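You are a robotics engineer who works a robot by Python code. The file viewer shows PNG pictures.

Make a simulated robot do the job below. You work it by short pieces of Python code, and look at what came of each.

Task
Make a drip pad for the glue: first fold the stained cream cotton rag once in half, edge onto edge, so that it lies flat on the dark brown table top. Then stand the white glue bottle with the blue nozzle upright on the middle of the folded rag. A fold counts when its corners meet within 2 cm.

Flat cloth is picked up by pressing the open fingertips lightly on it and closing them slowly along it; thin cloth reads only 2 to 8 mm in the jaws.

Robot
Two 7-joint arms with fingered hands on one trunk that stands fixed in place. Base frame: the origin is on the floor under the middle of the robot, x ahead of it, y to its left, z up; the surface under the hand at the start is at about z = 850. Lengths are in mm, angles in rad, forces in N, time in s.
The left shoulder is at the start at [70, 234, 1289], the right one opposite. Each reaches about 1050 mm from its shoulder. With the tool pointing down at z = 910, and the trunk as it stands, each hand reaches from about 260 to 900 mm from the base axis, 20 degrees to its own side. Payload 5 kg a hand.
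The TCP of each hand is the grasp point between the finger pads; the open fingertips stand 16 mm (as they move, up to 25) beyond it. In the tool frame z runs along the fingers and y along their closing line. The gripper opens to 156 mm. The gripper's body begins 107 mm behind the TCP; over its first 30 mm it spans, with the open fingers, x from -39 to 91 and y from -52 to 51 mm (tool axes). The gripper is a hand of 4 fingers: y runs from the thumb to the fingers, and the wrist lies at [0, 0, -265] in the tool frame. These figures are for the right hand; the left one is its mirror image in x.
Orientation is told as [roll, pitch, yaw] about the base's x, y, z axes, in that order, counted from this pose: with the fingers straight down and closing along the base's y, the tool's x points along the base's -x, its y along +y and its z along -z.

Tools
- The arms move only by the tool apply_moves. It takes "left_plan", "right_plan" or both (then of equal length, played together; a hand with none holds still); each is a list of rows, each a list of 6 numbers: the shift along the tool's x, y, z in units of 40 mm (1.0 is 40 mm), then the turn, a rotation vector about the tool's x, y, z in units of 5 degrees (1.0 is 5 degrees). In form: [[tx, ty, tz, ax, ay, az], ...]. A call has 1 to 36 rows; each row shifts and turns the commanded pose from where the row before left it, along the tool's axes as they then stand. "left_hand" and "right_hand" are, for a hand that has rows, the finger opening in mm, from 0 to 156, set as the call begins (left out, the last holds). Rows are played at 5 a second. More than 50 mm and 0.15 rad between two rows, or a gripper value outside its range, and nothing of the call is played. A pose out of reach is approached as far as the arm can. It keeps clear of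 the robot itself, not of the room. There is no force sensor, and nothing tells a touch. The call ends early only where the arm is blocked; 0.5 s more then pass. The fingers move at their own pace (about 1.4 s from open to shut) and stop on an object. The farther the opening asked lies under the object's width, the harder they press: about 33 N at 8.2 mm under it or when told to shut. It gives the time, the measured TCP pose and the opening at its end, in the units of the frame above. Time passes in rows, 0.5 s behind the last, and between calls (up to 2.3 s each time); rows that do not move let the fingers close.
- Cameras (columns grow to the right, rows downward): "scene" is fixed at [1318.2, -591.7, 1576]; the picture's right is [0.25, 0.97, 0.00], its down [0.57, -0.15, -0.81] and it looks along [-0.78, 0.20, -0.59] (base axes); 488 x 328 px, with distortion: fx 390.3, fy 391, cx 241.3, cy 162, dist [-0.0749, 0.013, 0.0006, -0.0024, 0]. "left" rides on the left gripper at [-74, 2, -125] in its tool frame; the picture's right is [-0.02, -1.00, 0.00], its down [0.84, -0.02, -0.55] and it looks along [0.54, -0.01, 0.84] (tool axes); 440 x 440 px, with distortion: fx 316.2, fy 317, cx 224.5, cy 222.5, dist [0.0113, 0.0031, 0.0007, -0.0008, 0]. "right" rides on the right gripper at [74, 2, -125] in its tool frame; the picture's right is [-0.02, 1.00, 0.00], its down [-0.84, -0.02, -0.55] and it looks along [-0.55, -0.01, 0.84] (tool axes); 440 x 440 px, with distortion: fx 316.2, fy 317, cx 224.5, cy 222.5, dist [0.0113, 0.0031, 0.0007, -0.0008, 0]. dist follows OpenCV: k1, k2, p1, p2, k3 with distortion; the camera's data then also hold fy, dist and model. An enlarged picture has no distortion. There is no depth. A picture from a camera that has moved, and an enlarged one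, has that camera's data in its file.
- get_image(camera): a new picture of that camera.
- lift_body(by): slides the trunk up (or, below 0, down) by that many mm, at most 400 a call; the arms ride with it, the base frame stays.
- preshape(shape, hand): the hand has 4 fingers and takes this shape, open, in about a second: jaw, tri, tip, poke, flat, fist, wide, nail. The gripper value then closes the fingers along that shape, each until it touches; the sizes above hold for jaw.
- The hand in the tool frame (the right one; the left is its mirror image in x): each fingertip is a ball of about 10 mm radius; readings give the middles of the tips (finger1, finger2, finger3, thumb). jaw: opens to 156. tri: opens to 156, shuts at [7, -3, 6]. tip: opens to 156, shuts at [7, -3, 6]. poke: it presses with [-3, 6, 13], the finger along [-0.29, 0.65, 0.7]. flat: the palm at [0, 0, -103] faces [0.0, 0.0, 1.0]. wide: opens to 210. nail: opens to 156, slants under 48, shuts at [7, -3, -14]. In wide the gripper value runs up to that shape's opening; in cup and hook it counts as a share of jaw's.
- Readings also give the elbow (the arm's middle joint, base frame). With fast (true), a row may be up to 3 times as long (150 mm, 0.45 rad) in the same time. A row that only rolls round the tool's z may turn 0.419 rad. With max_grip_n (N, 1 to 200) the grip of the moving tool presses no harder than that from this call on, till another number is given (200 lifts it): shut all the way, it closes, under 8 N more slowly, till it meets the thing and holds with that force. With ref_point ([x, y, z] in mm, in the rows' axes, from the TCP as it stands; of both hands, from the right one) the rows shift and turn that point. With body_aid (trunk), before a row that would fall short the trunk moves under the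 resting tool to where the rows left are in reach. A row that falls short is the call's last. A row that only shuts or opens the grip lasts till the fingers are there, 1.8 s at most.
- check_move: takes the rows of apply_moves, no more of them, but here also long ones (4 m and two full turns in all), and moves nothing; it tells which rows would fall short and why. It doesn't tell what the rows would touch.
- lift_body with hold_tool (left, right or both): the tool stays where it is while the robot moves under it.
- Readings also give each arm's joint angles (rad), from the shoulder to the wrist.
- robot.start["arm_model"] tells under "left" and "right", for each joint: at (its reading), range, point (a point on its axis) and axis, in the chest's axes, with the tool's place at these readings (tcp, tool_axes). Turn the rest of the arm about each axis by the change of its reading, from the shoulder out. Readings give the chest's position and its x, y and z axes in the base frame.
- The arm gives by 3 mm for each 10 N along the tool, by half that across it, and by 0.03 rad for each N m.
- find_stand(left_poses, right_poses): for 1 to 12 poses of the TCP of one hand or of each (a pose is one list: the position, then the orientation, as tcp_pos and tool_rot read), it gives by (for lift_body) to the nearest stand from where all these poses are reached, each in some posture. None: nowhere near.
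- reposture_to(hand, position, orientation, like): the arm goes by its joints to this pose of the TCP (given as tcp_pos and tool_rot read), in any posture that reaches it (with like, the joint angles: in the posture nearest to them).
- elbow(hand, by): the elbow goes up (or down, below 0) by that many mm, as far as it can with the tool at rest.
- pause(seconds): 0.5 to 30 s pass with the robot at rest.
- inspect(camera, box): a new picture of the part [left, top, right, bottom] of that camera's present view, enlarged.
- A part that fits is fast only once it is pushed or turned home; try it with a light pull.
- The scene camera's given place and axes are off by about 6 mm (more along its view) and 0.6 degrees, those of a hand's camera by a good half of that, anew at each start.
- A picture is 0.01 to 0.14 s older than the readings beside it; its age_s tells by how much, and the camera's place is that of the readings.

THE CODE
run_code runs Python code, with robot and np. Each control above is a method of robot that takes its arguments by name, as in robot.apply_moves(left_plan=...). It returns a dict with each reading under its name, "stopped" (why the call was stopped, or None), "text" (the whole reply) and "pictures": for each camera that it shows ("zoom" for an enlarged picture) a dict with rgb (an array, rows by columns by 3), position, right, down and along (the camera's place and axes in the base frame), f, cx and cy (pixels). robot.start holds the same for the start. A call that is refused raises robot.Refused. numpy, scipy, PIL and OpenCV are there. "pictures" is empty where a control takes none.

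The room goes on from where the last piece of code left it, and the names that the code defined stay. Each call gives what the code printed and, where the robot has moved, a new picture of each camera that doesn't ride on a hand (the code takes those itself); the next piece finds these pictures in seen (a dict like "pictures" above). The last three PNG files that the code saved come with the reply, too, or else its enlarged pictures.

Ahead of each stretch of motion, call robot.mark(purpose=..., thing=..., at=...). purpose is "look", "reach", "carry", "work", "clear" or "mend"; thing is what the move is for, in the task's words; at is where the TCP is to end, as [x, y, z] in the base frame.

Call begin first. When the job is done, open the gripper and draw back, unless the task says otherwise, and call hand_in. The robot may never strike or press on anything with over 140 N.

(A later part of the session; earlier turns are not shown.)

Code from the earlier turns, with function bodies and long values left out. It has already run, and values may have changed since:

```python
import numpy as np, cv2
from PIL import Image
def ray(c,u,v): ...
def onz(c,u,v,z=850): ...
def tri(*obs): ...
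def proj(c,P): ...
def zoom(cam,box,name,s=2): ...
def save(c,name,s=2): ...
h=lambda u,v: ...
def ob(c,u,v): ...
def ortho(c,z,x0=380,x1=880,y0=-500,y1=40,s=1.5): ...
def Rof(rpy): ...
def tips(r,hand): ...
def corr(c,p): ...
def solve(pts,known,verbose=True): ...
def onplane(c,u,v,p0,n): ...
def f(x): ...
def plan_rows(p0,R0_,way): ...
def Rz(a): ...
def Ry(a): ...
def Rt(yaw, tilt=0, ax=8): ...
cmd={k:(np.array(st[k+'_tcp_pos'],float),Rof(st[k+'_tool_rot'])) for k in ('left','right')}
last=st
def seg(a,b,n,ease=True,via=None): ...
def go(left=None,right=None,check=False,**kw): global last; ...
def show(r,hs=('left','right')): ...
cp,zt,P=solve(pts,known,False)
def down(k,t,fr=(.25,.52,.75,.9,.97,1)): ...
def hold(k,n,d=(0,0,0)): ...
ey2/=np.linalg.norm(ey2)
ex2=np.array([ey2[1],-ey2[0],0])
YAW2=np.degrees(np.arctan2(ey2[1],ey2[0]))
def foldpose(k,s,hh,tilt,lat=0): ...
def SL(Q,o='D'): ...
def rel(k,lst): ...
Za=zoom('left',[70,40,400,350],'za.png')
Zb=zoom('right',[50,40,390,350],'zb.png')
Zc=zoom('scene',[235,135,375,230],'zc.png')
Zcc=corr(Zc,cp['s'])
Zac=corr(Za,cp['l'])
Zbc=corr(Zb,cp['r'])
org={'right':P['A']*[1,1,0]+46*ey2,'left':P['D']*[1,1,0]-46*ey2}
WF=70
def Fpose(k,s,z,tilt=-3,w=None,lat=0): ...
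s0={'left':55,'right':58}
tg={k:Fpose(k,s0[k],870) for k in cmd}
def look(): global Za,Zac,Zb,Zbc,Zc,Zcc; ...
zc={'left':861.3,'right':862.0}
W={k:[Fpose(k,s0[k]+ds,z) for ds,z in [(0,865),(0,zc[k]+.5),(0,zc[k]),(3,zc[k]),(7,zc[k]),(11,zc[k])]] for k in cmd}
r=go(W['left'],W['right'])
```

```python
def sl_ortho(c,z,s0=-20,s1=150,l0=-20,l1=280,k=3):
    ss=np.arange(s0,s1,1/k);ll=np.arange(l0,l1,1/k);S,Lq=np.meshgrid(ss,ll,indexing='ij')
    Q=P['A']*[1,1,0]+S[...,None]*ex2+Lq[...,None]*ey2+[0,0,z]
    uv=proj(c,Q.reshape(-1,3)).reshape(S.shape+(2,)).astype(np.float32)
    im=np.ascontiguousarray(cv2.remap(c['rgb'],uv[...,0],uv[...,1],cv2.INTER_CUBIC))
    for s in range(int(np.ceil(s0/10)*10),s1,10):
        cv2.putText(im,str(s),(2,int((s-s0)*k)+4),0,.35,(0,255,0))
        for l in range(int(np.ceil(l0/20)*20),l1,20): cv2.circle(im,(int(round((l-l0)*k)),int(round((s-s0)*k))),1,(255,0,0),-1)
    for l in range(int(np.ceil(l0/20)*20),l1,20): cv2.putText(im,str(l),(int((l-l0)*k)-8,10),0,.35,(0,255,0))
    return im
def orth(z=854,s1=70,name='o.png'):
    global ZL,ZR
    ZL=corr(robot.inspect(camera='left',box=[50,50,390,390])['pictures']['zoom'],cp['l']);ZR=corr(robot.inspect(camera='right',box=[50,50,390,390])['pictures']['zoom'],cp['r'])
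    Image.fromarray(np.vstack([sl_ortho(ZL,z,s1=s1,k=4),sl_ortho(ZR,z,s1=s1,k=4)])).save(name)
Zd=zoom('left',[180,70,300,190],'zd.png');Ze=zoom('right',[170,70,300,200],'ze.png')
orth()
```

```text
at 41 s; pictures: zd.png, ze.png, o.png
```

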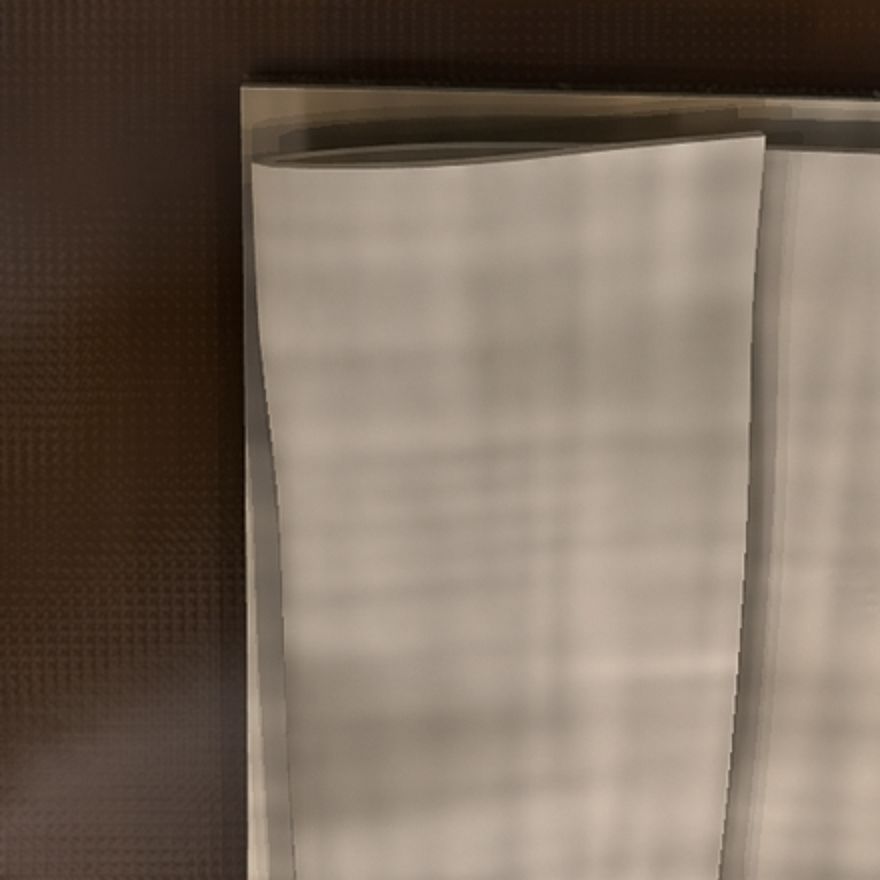

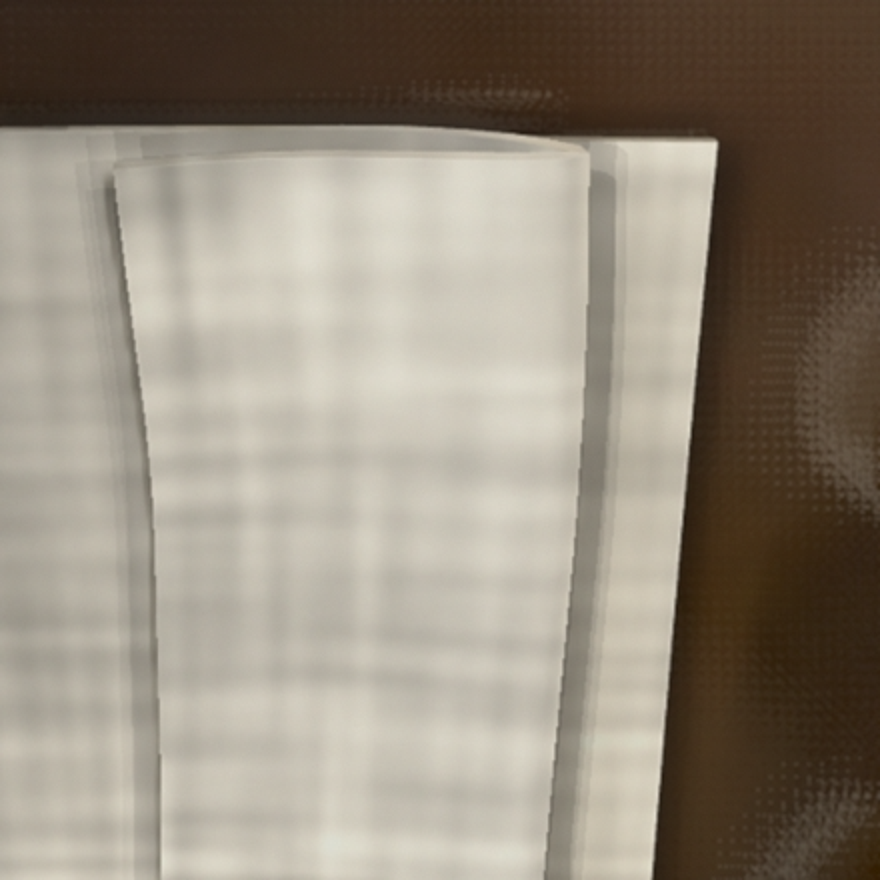

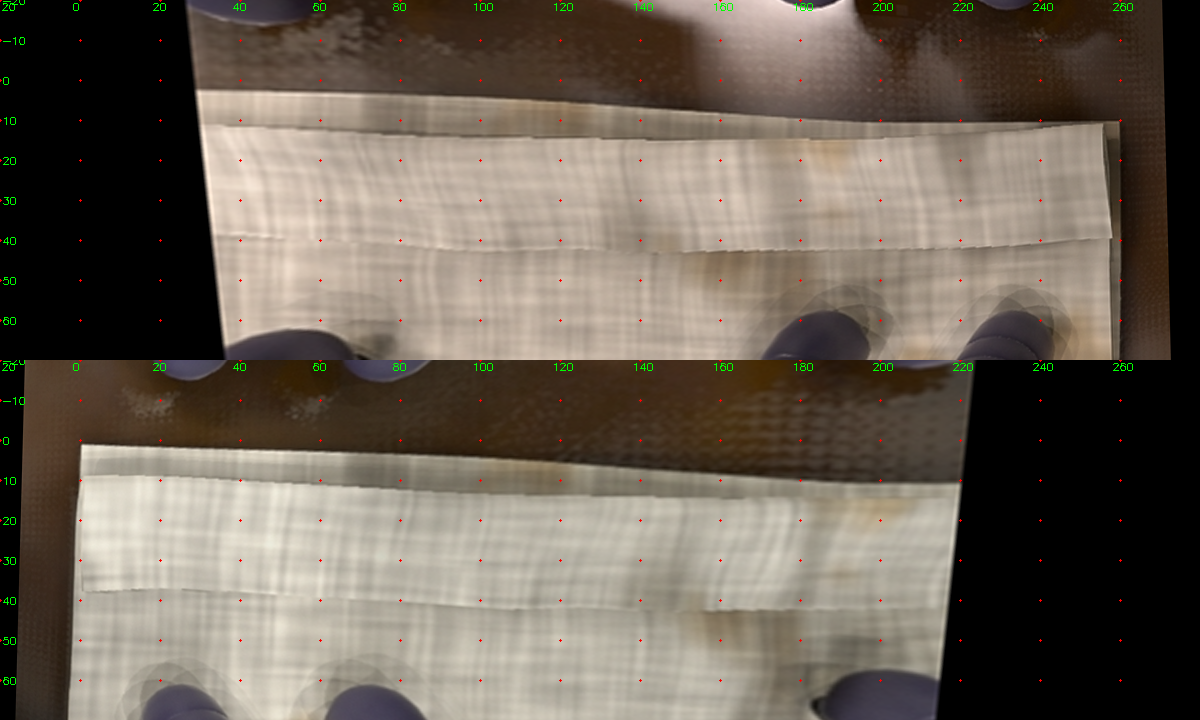

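```python
A0=P['A']*[1,1,0]
def Npose(s,l,z,w,tilt=2,dyaw=0):
    R=Rt(YAW2+dyaw,tilt,YAW2+dyaw-90);N=A0+s*ex2+l*ey2+[0,0,z]
    return (N-R@np.array([0,(w/2+10),6.2]),R)
def tipsA(r=None):
    r=r or last
    for k in ('left','right'): print(k,SL(tips(r,k),'A').tolist())
lat={'left':188,'right':52};dy={'left':-2,'right':-1.5};edge={'left':9.6,'right':2.6}
W1={'left':[(cmd['left'][0]+[0,0,5],cmd['left'][1]),Npose(-22,205,872,70,-1,-1),Npose(-21,195,871,70,1,-2),Npose(-20,188,870,70,2,-2)],
    'right':[(cmd['right'][0]+[0,0,3],cmd['right'][1]),Npose(-22,48,871,70,-1,-.5),Npose(-24,50,870,70,1,-1),Npose(-26,52,869,70,2,-1.5)]}
W2={k:[Npose(edge[k]+ds,lat[k],z,34,2,dy[k]) for ds,z in [(-11,868.5),(-10,867),(-8,865.5),(-5,864.5),(-2,864.2),(1,864),(2,862),(2,859.5)]] for k in cmd}
go(W1['left']+W2['left'],W1['right']+W2['right'],check=True)
for k in cmd: print([SL(p,'A')[0].tolist() for p,R in W1[k]+W2[k]])
```

```text
left_plan 12 max step 10.8 0.039
right_plan 12 max step 3.5 0.036
every row is in reach
left fingertips at the last pose, as now bent (base frame): [[420.0, -136.0, 859.0], [425.0, -180.0, 859.0], [513.0, -170.0, 863.0], [508.0, -126.0, 862.0]]
right fingertips at the last pose, as now bent (base frame): [[438.0, -317.0, 860.0], [433.0, -273.0, 859.0], [521.0, -263.0, 863.0], [526.0, -306.0, 862.0]]
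[[21.4, 212.2, 24.8], [23.1, 204.2, 27.4], [23.9, 193.4, 28.0], [24.7, 186.4, 27.8], [25.4, 187.1, 25.6], [26.4, 187.1, 24.1], [28.4, 187.1, 22.6], [31.4, 187.1, 21.6], [34.4, 187.1, 21.3], [37.4, 187.1, 21.1], [38.4, 187.1, 19.1], [38.4, 187.1, 16.6]]
[[24.4, 46.0, 23.5], [23.1, 47.6, 26.4], [20.9, 49.2, 27.0], [18.7, 50.8, 26.8], [18.4, 51.3, 25.6], [19.4, 51.3, 24.1], [21.4, 51.3, 22.6], [24.4, 51.3, 21.6], [27.4, 51.3, 21.3], [30.4, 51.3, 21.1], [31.4, 51.3, 19.1], [31.4, 51.3, 16.6]]
at 41 s; pictures: scene
```

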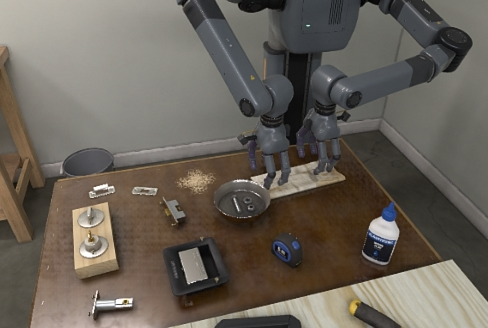

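```python
W2['right']=[(p-[0,0,1.0],R) for p,R in W2['right']]
robot.mark(purpose='mend',thing='top layer of the stained cream cotton rag',at=[float(a) for a in W2['right'][-1][0]])
r=go(W1['left'],W1['right'])
r=go(W2['left'],W2['right'],left_hand=34,right_hand=34,max_grip_n=200)
look();tipsA()
```

```text
t 42.3 stopped None
left tcp [452.6, -156.1, 877.6] err [-0.5  0.4 -0.2] rot [-0.034, -0.003, 1.683] w 69.4 
   tips [[-22.3, 43.8, 6.5], [22.9, 43.9, 6.4], [22.2, -45.1, 6.0], [-22.3, -44.1, 7.3]] z [869.7 869.6 873.1 871.9]
right tcp [468.1, -291.3, 878.9] err [1.6 0.3 2.1] rot [-0.038, -0.002, 1.69] w 69.1 
   tips [[21.5, 43.2, 6.4], [-22.0, 43.6, 6.9], [-21.2, -44.0, 6.1], [21.5, -44.2, 7.2]] z [870.8 870.4 874.5 873.3]
t 44.2 stopped None
left tcp [464.6, -153.0, 869.0] err [-1.8  0.9  2.4] rot [-0.035, -0.001, 1.681] w 33.9 
   tips [[-21.4, 26.5, 6.2], [22.0, 25.9, 5.9], [22.2, -25.0, 5.6], [-22.2, -26.6, 5.6]] z [861.9 862.2 864.3 864.4]
right tcp [478.2, -290.5, 868.8] err [-0.7 -1.2  3.2] rot [-0.035, 0.0, 1.689] w 33.7 
   tips [[22.8, 25.7, 6.2], [-21.9, 26.1, 6.6], [-21.8, -25.5, 6.6], [22.2, -27.8, 7.5]] z [861.7 861.3 863.1 862.3]
left [[11.1, -47.7, 11.9], [10.3, -91.1, 12.2], [61.1, -93.0, 14.3], [64.2, -48.6, 14.4]]
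right [[4.4, 28.1, 11.7], [5.2, 72.8, 11.3], [56.7, 71.3, 13.1], [57.9, 27.3, 12.3]]
left [[11.1, 210.5, 11.9], [10.3, 167.1, 12.2], [61.1, 165.2, 14.3], [64.2, 209.5, 14.4]]
right [[4.4, 28.1, 11.7], [5.2, 72.8, 11.3], [56.7, 71.3, 13.1], [57.9, 27.3, 12.3]]
at 44 s; pictures: scene, za.png, zb.png, zc.png
```

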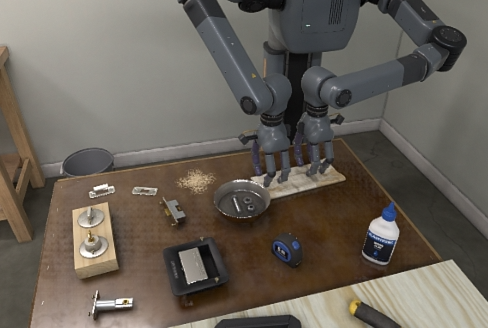

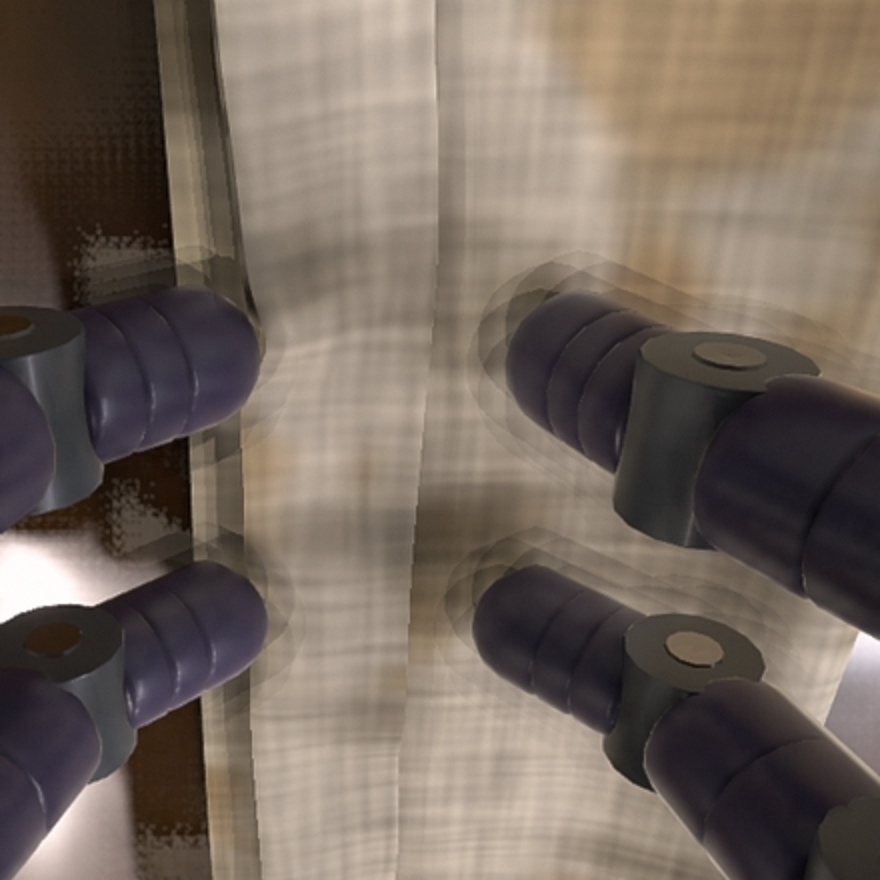

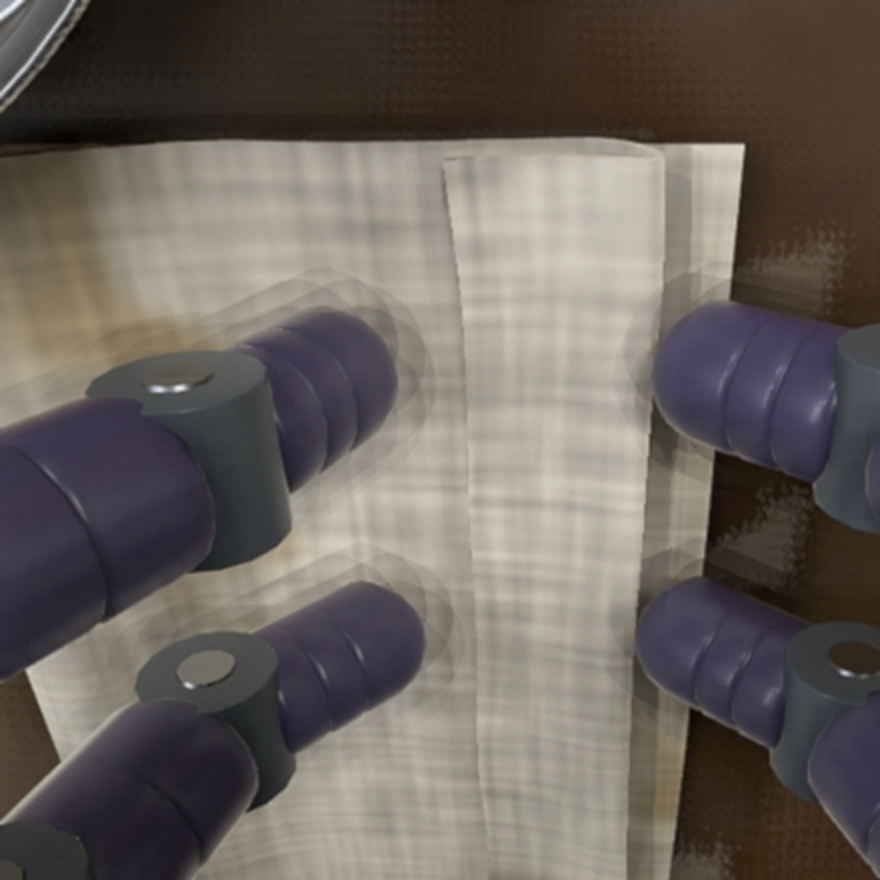

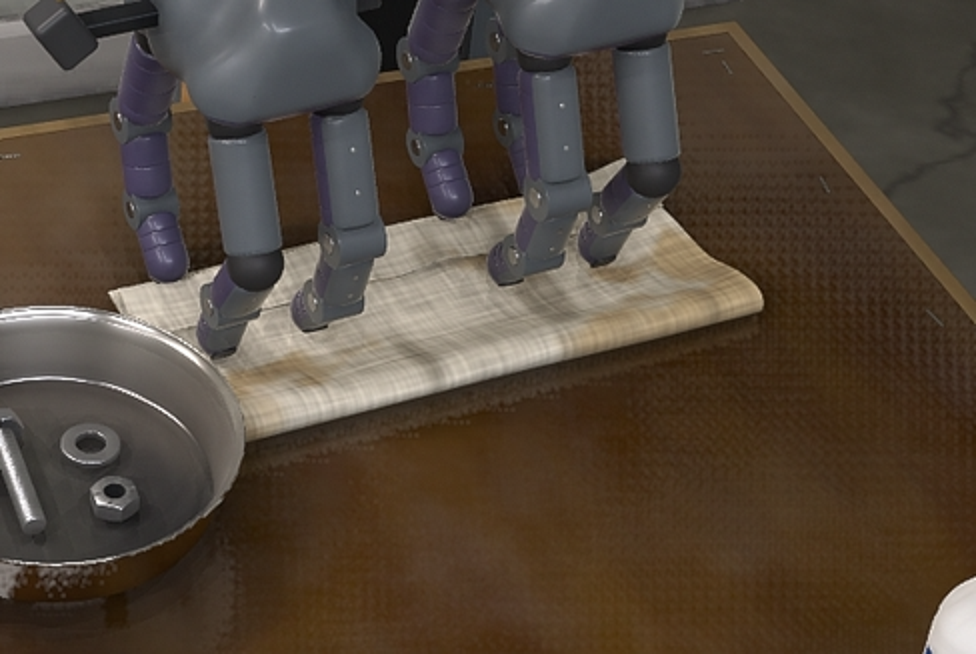

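```python
zN={'left':859.0,'right':858.0};tl={'left':0.3,'right':1.8}
def NP(k,w,ds=0,dz=0): return Npose(edge[k]+2+ds,lat[k],zN[k]+dz,w,tl[k],dy[k])
r=go([NP('left',34)],[NP('right',34)])
r=go([NP('left',42)],[NP('right',42)],left_hand=42,right_hand=42)
look();tipsA()
```

```text
t 44.9 stopped None
left tcp [465.1, -153.0, 868.6] err [-1.5  0.9  3.3] rot [-0.005, 0.0, 1.681] w 33.3 
   tips [[-21.4, 26.5, 6.2], [22.0, 25.9, 5.9], [22.2, -25.0, 5.6], [-22.2, -26.6, 5.6]] z [862.3 862.6 863.1 863.1]
right tcp [478.6, -290.5, 868.8] err [-0.4 -1.2  3.8] rot [-0.031, -0.003, 1.69] w 33.7 
   tips [[22.6, 26.4, 6.4], [-21.9, 26.1, 6.6], [-21.8, -25.5, 6.6], [22.6, -26.8, 5.9]] z [861.5 861.5 863.1 863.7]
t 45.6 stopped None
left tcp [470.3, -153.7, 868.2] err [-0.3 -0.2  2.8] rot [-0.005, 0.0, 1.681] w 44.4 
   tips [[-21.9, 32.0, 5.9], [22.5, 32.0, 6.0], [21.8, -31.1, 6.1], [-22.6, -30.8, 6.3]] z [862.1 862.  862.3 862.1]
right tcp [484.4, -289.6, 869.0] err [ 1.5 -0.8  3.8] rot [-0.028, 0.0, 1.69] w 42.7 
   tips [[22.0, 30.7, 6.7], [-22.2, 32.5, 5.4], [-22.5, -29.7, 5.5], [21.3, -30.5, 7.3]] z [861.4 862.7 864.3 862.6]
left [[11.0, -48.5, 12.1], [9.5, -92.9, 12.0], [72.6, -94.3, 12.3], [73.8, -49.9, 12.1]]
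right [[5.7, 29.0, 11.4], [4.9, 73.2, 12.7], [67.1, 72.0, 14.3], [66.9, 28.2, 12.6]]
left [[11.0, 209.7, 12.1], [9.5, 165.3, 12.0], [72.6, 163.9, 12.3], [73.8, 208.3, 12.1]]
right [[5.7, 29.0, 11.4], [4.9, 73.2, 12.7], [67.1, 72.0, 14.3], [66.9, 28.2, 12.6]]
at 46 s; pictures: scene, za.png, zb.png, zc.png
```

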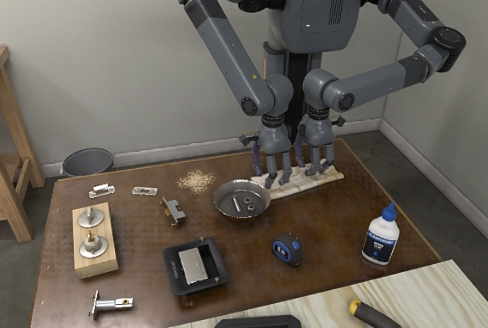

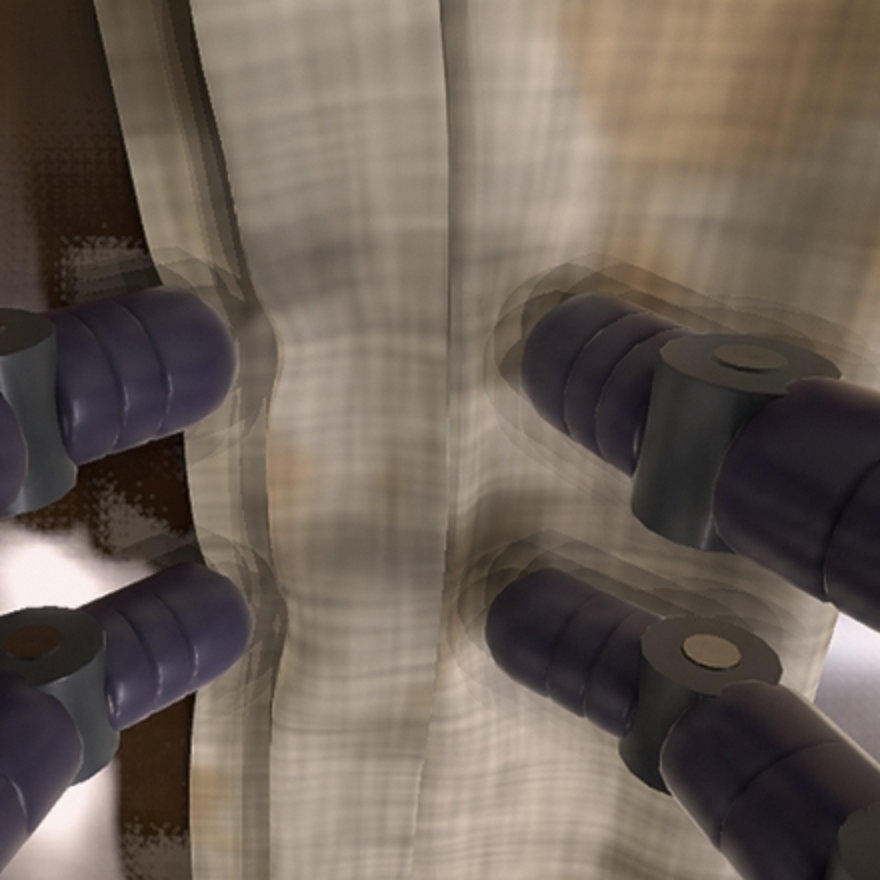

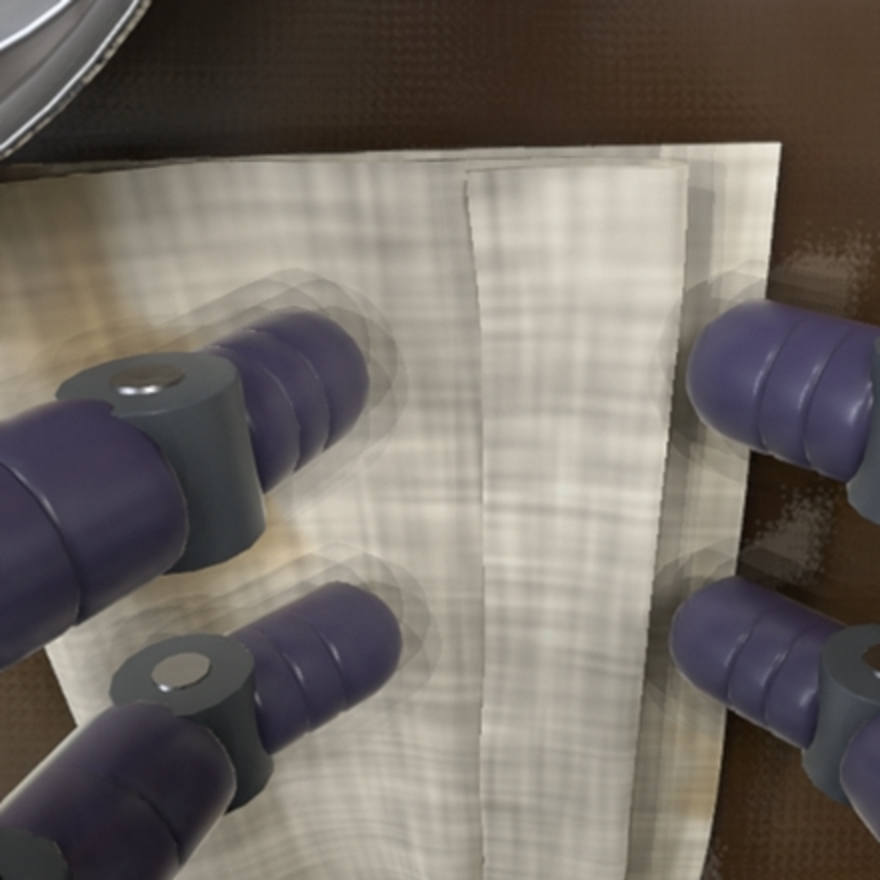

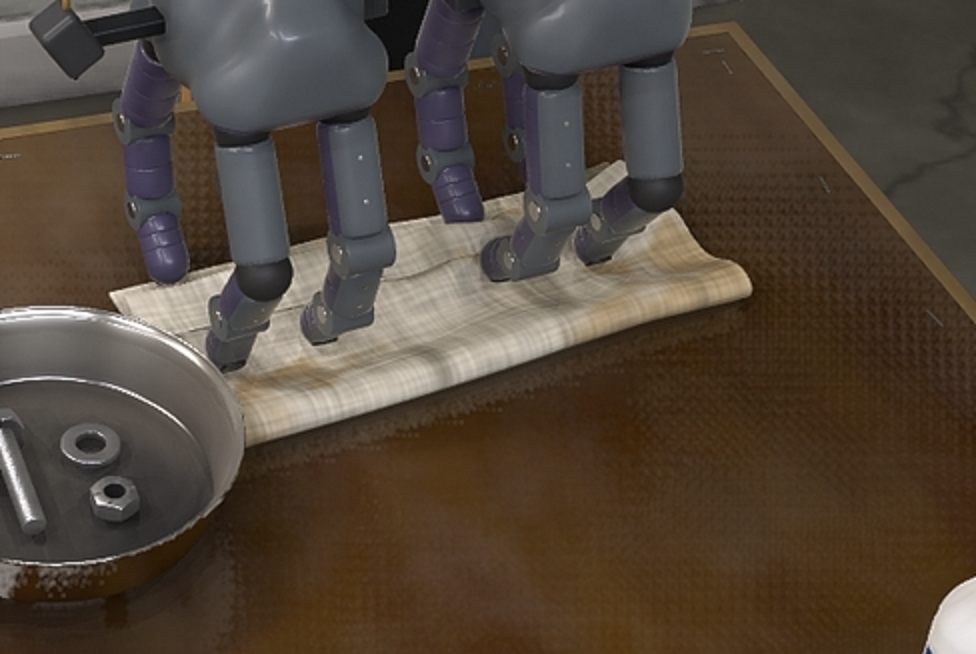

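```python
Zd=zoom('scene',[290,150,355,195],'zd.png');Ze=zoom('left',[60,0,400,340],'ze.png')
orth(s1=140)
```

```text
at 46 s; pictures: zd.png, ze.png, o.png
```

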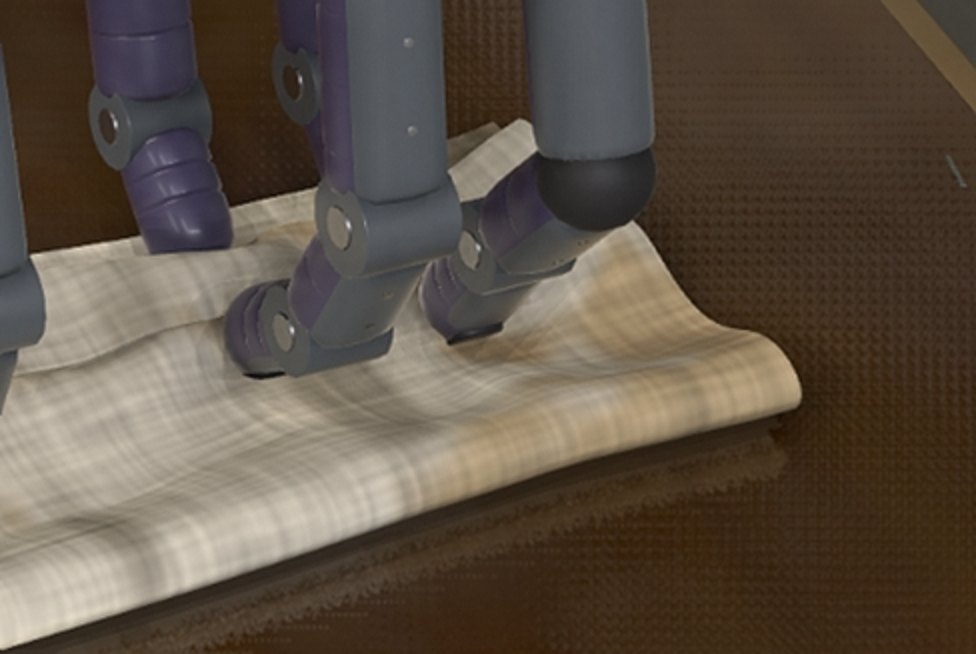

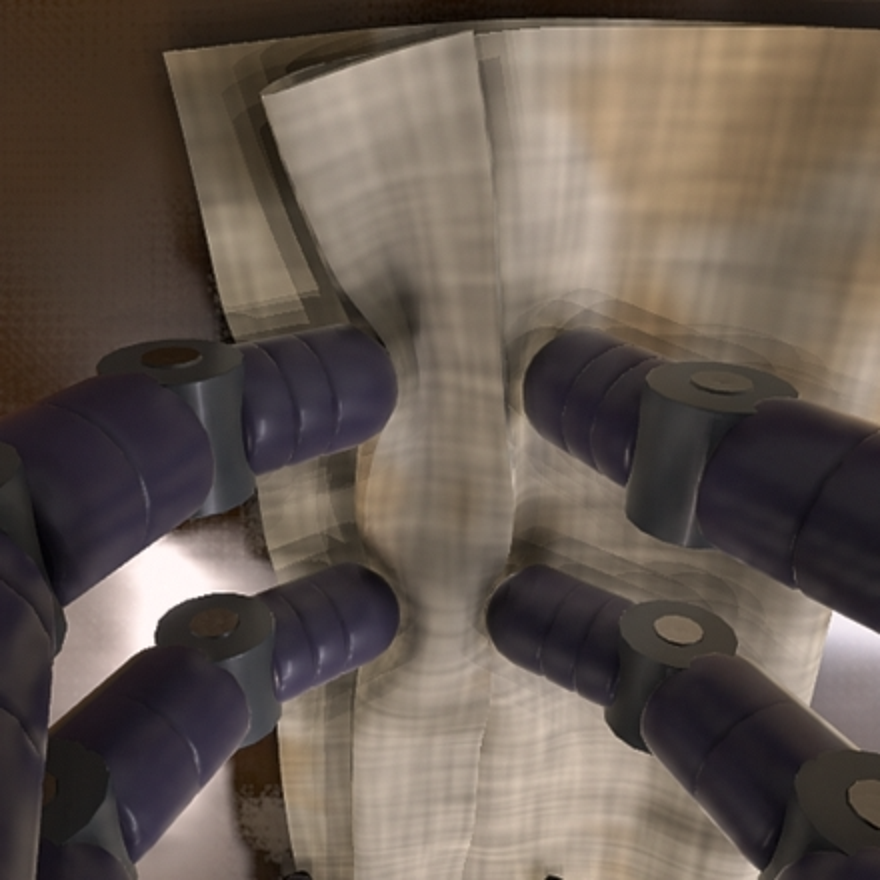

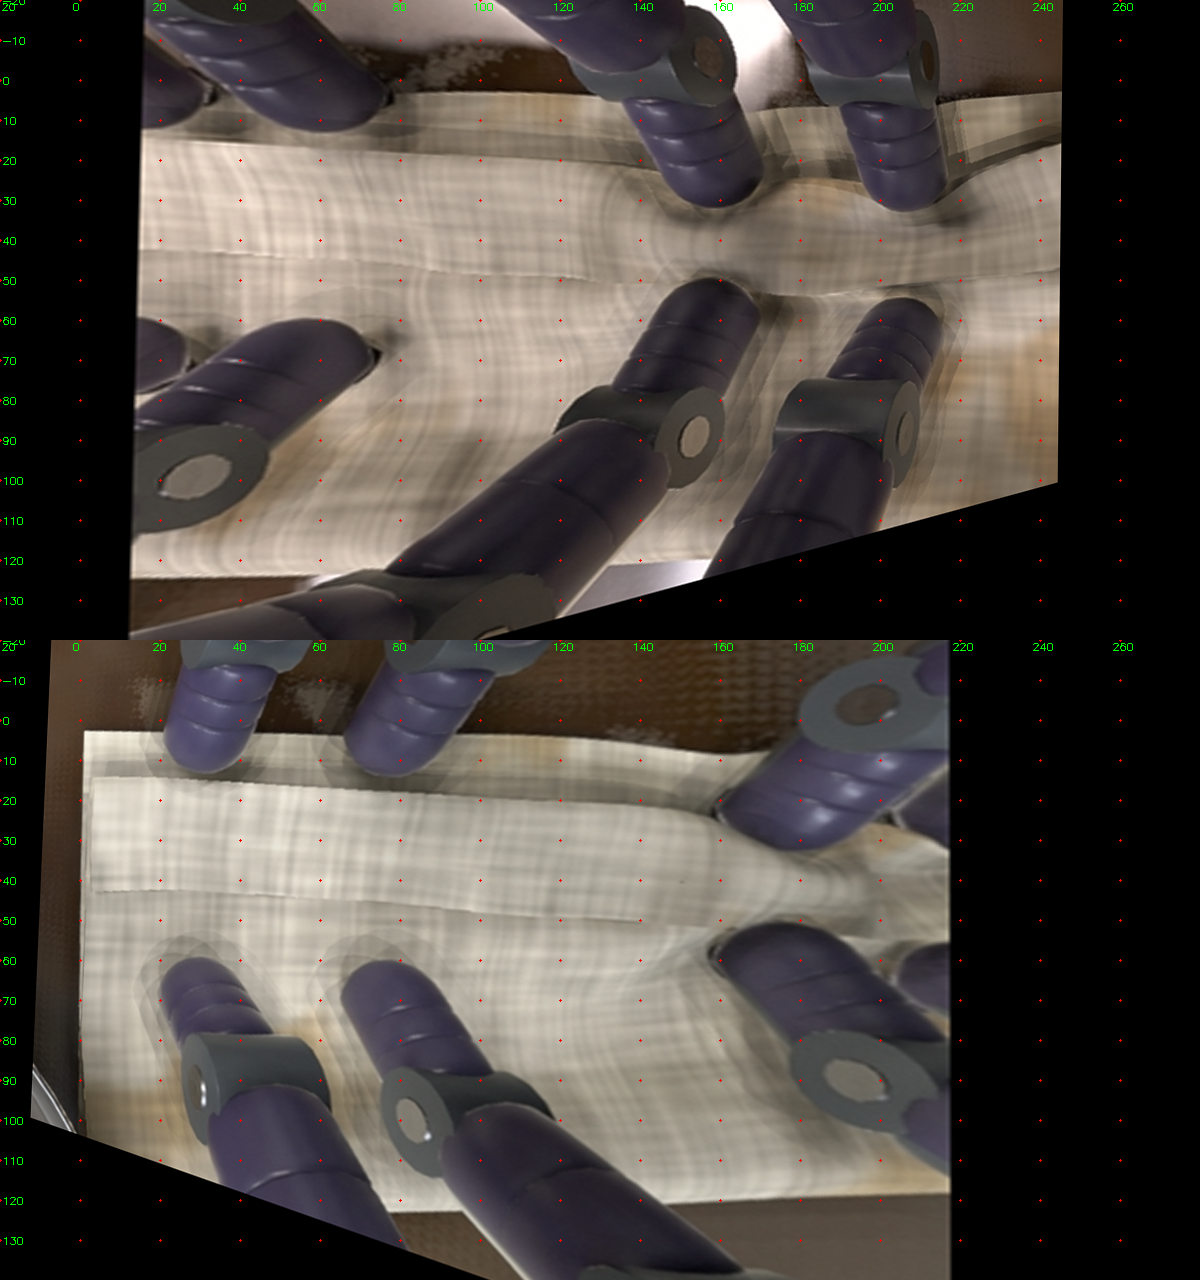

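```python
print(r['text'])
r=robot.pause(seconds=0.5);last=r;show(r);tipsA()
Zd=zoom('scene',[290,150,355,195],'zd.png');Ze=zoom('left',[60,0,400,340],'ze.png');Zf=zoom('right',[40,0,380,340],'zf.png')
```

```text
time_s: 45.6
left_tcp_pos: [470.3, -153.7, 868.2]
left_tool_rot: [-0.005, 0.0, 1.681]
left_grip_width: 44.4
left_shape: jaw
left_fingertips: [[-21.9, 32.0, 5.9], [22.5, 32.0, 6.0], [21.8, -31.1, 6.1], [-22.6, -30.8, 6.3]]
left_joint angles: [1.25, 0.178, -1.574, 1.492, -1.887, 1.487, 1.44]
left_elbow: [406.2, 266.7, 1180.6]
right_tcp_pos: [484.4, -289.6, 869.0]
right_tool_rot: [-0.028, 0.0, 1.69]
right_grip_width: 42.7
right_shape: jaw
right_fingertips: [[22.0, 30.7, 6.7], [-22.2, 32.5, 5.4], [-22.5, -29.7, 5.5], [21.3, -30.5, 7.3]]
right_joint angles: [-0.764, 2.327, 0.154, 1.972, -1.251, 0.7, 0.508]
right_elbow: [263.0, -487.0, 1442.7]
left joints allow a turn about the tool's z of: [4.363, -1.571]
right joints allow a turn about the tool's z of: [2.618, -3.491]
trunk travel left (down, up): [-675.0, 265.0]
chest position: [-0.5, -0.3, 1289.5]
chest axes: [[1.0, 0.0002, 0.0003], [-0.0002, 1.0, -0.0002], [-0.0003, 0.0002, 1.0]]
t 47.0 stopped None
left tcp [468.3, -154.3, 866.2] err [-2.3 -0.8  0.8] rot [-0.008, -0.001, 1.681] w 26.1 
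   tips [[-22.3, 20.2, 4.8], [21.6, 19.3, 5.1], [21.8, -18.6, 5.0], [-21.2, -21.3, 4.3]] z [861.3 860.9 861.3 862.1]
right tcp [482.8, -289.9, 870.3] err [-0.1 -1.1  5.1] rot [-0.028, 0.001, 1.69] w 41.6 
   tips [[22.0, 30.7, 6.7], [-21.6, 30.3, 5.8], [-22.5, -29.7, 5.5], [21.3, -30.5, 7.3]] z [862.8 863.6 865.6 863.9]
left [[20.7, 209.4, 11.3], [20.2, 165.5, 10.9], [58.0, 164.0, 11.3], [62.2, 206.9, 12.1]]
right [[4.1, 28.9, 12.8], [5.5, 72.5, 13.6], [65.5, 71.9, 15.6], [65.3, 28.1, 13.9]]
at 47 s; pictures: scene, zd.png, ze.png, zf.png
```

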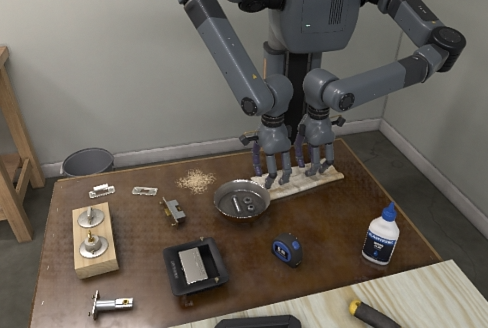

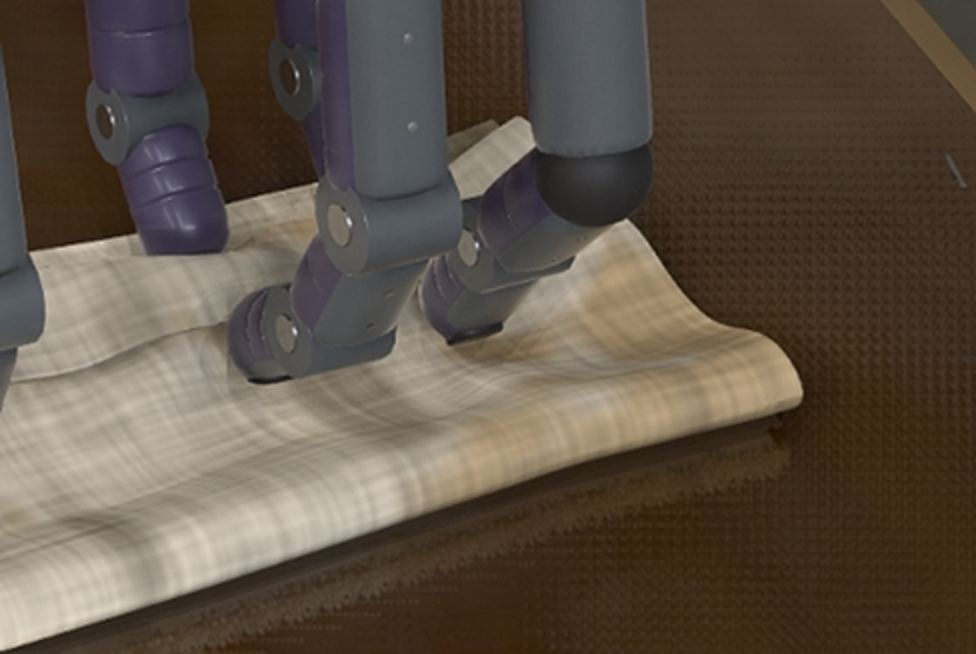

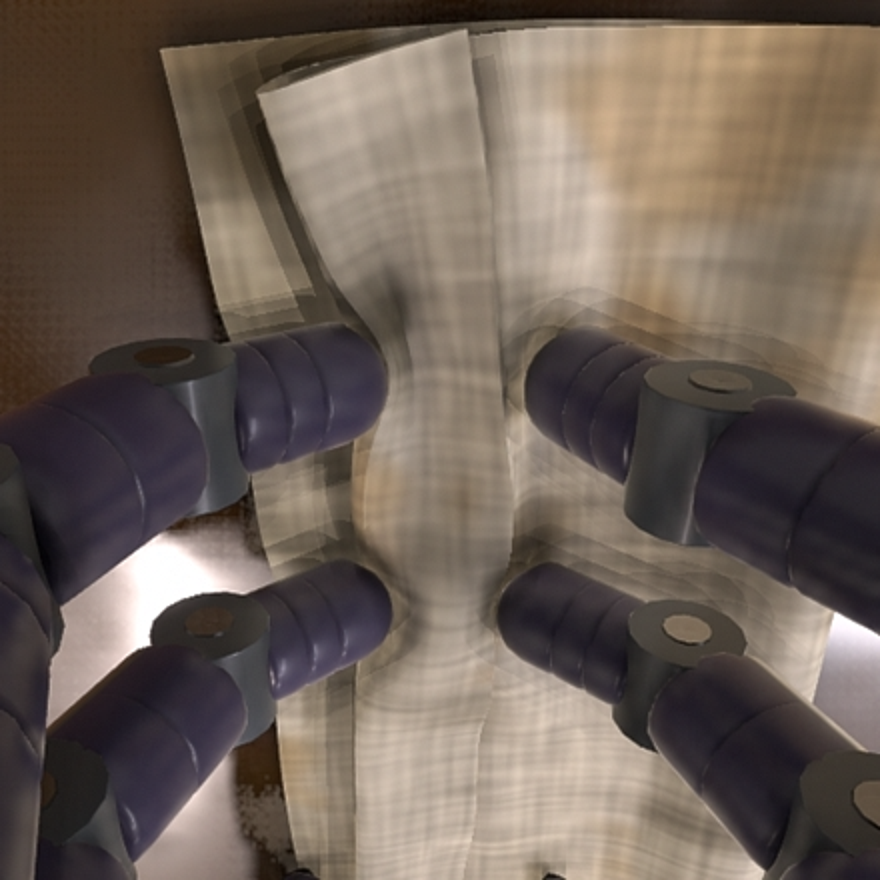

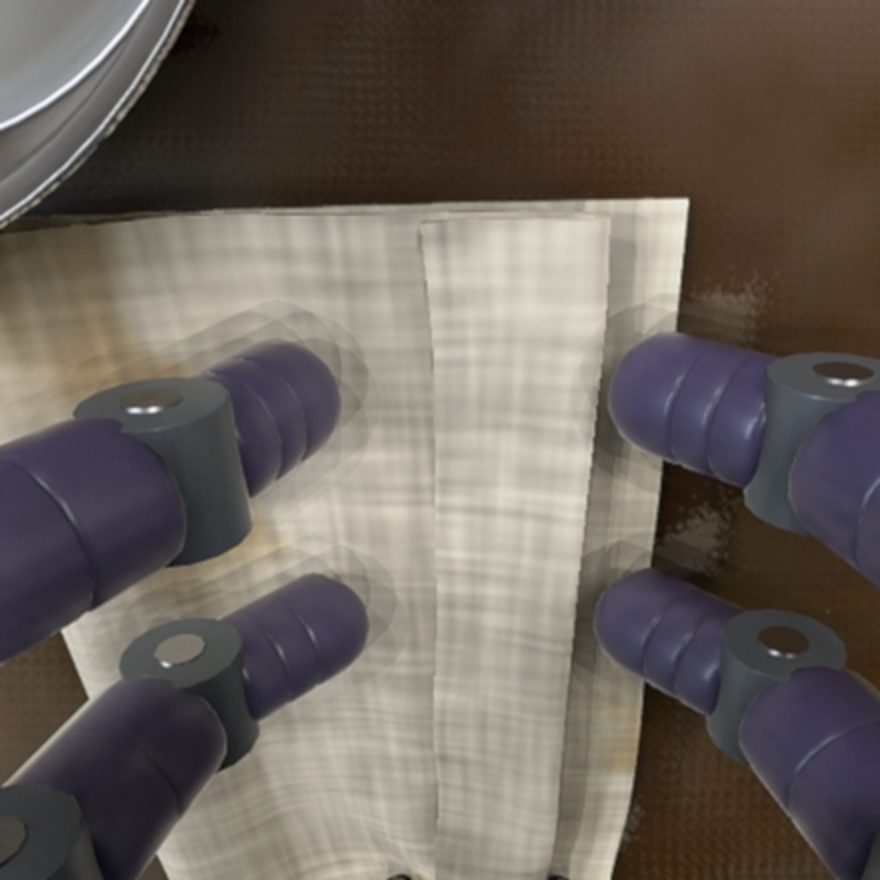

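```python
tl['right']=0.4
r=go(None,[NP('right',42)])
wl=[Npose(17,lat['left'],859.3,48,0.3,dy['left'])]*2
wr=[NP('right',52,ds=1)]*2
r=go(wl,wr,left_hand=48,right_hand=52,max_grip_n=1)
tipsA()
Zd=zoom('scene',[235,135,375,230],'zd.png');Ze=zoom('left',[60,0,400,340],'ze.png');Zf=zoom('right',[40,0,380,340],'zf.png')
```

```text
t 47.5 stopped None
right tcp [483.1, -289.7, 869.9] err [-0.  -0.9  5.5] rot [-0.004, 0.003, 1.691] w 40.5 
   tips [[22.2, 31.1, 6.7], [-22.3, 31.1, 7.2], [-22.5, -29.7, 5.5], [21.3, -30.5, 7.3]] z [863.1 862.5 864.5 862.8]
t 48.4 stopped None
left tcp [477.4, -150.4, 867.9] err [-1.5  2.   2.2] rot [-0.007, -0.003, 1.683] w 50.8 
   tips [[-21.5, 33.2, 6.0], [22.3, 33.4, 5.9], [21.6, -34.3, 6.6], [-22.0, -34.8, 5.7]] z [861.7 861.7 861.5 862.5]
right tcp [490.0, -289.1, 868.0] err [ 0.9 -1.   3.5] rot [-0.005, 0.002, 1.691] w 53.4 
   tips [[22.1, 36.9, 6.4], [-22.0, 36.5, 6.2], [-22.5, -39.2, 5.9], [21.1, -35.3, 6.8]] z [861.5 861.6 862.3 861.4]
left [[17.2, 211.5, 11.7], [15.7, 167.8, 11.7], [83.4, 166.3, 11.5], [85.2, 209.9, 12.5]]
right [[5.0, 28.7, 11.5], [6.4, 72.7, 11.6], [82.1, 71.5, 12.3], [77.2, 28.0, 11.4]]
at 48 s; pictures: scene, zd.png, ze.png, zf.png
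```

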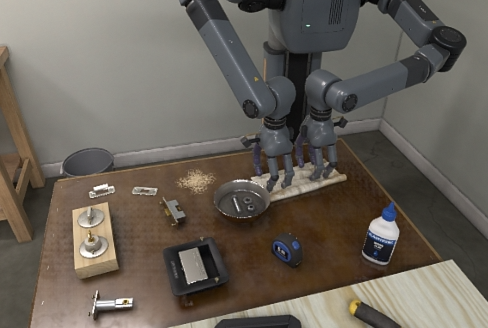

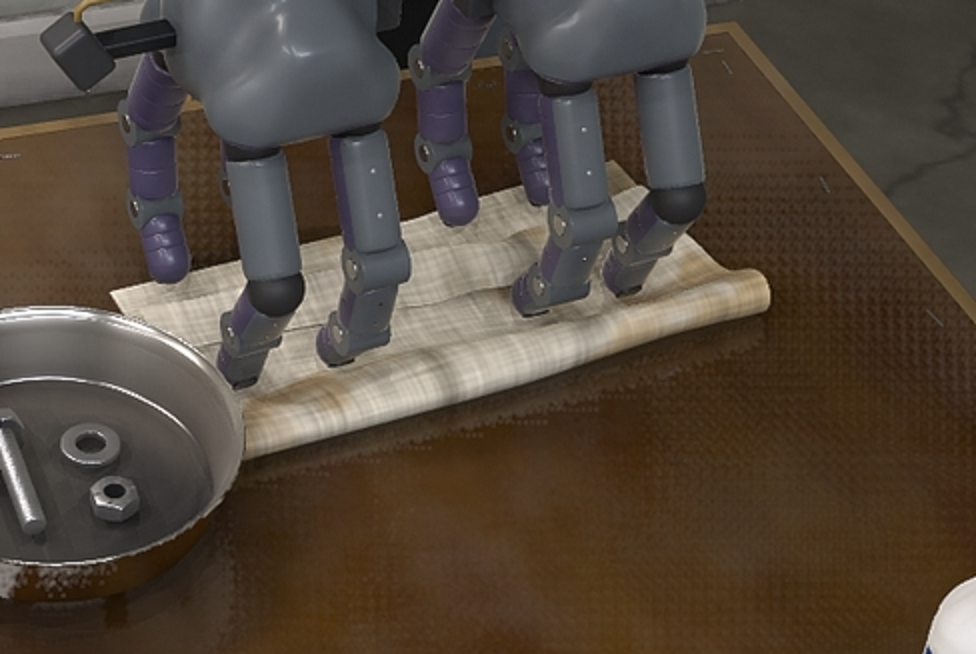

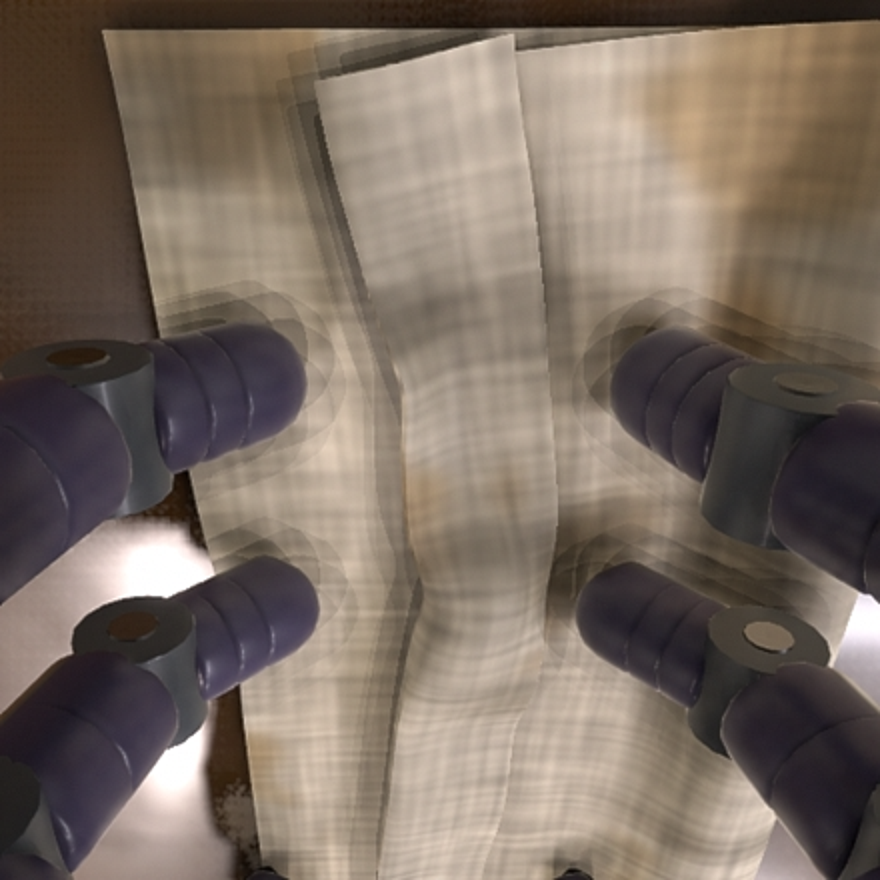

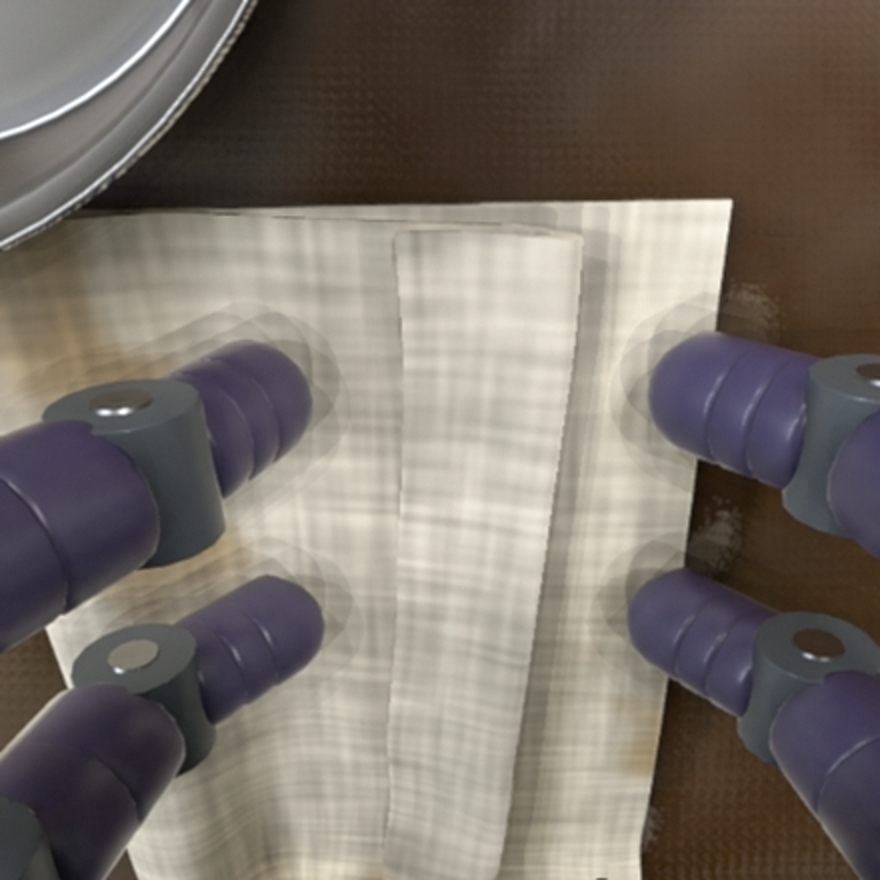

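```python
Zd=zoom('left',[100,0,300,200],'zd.png');Ze=zoom('right',[150,60,350,260],'ze.png')
orth(z=855,s1=140)
```

```text
at 48 s; pictures: zd.png, ze.png, o.png
```

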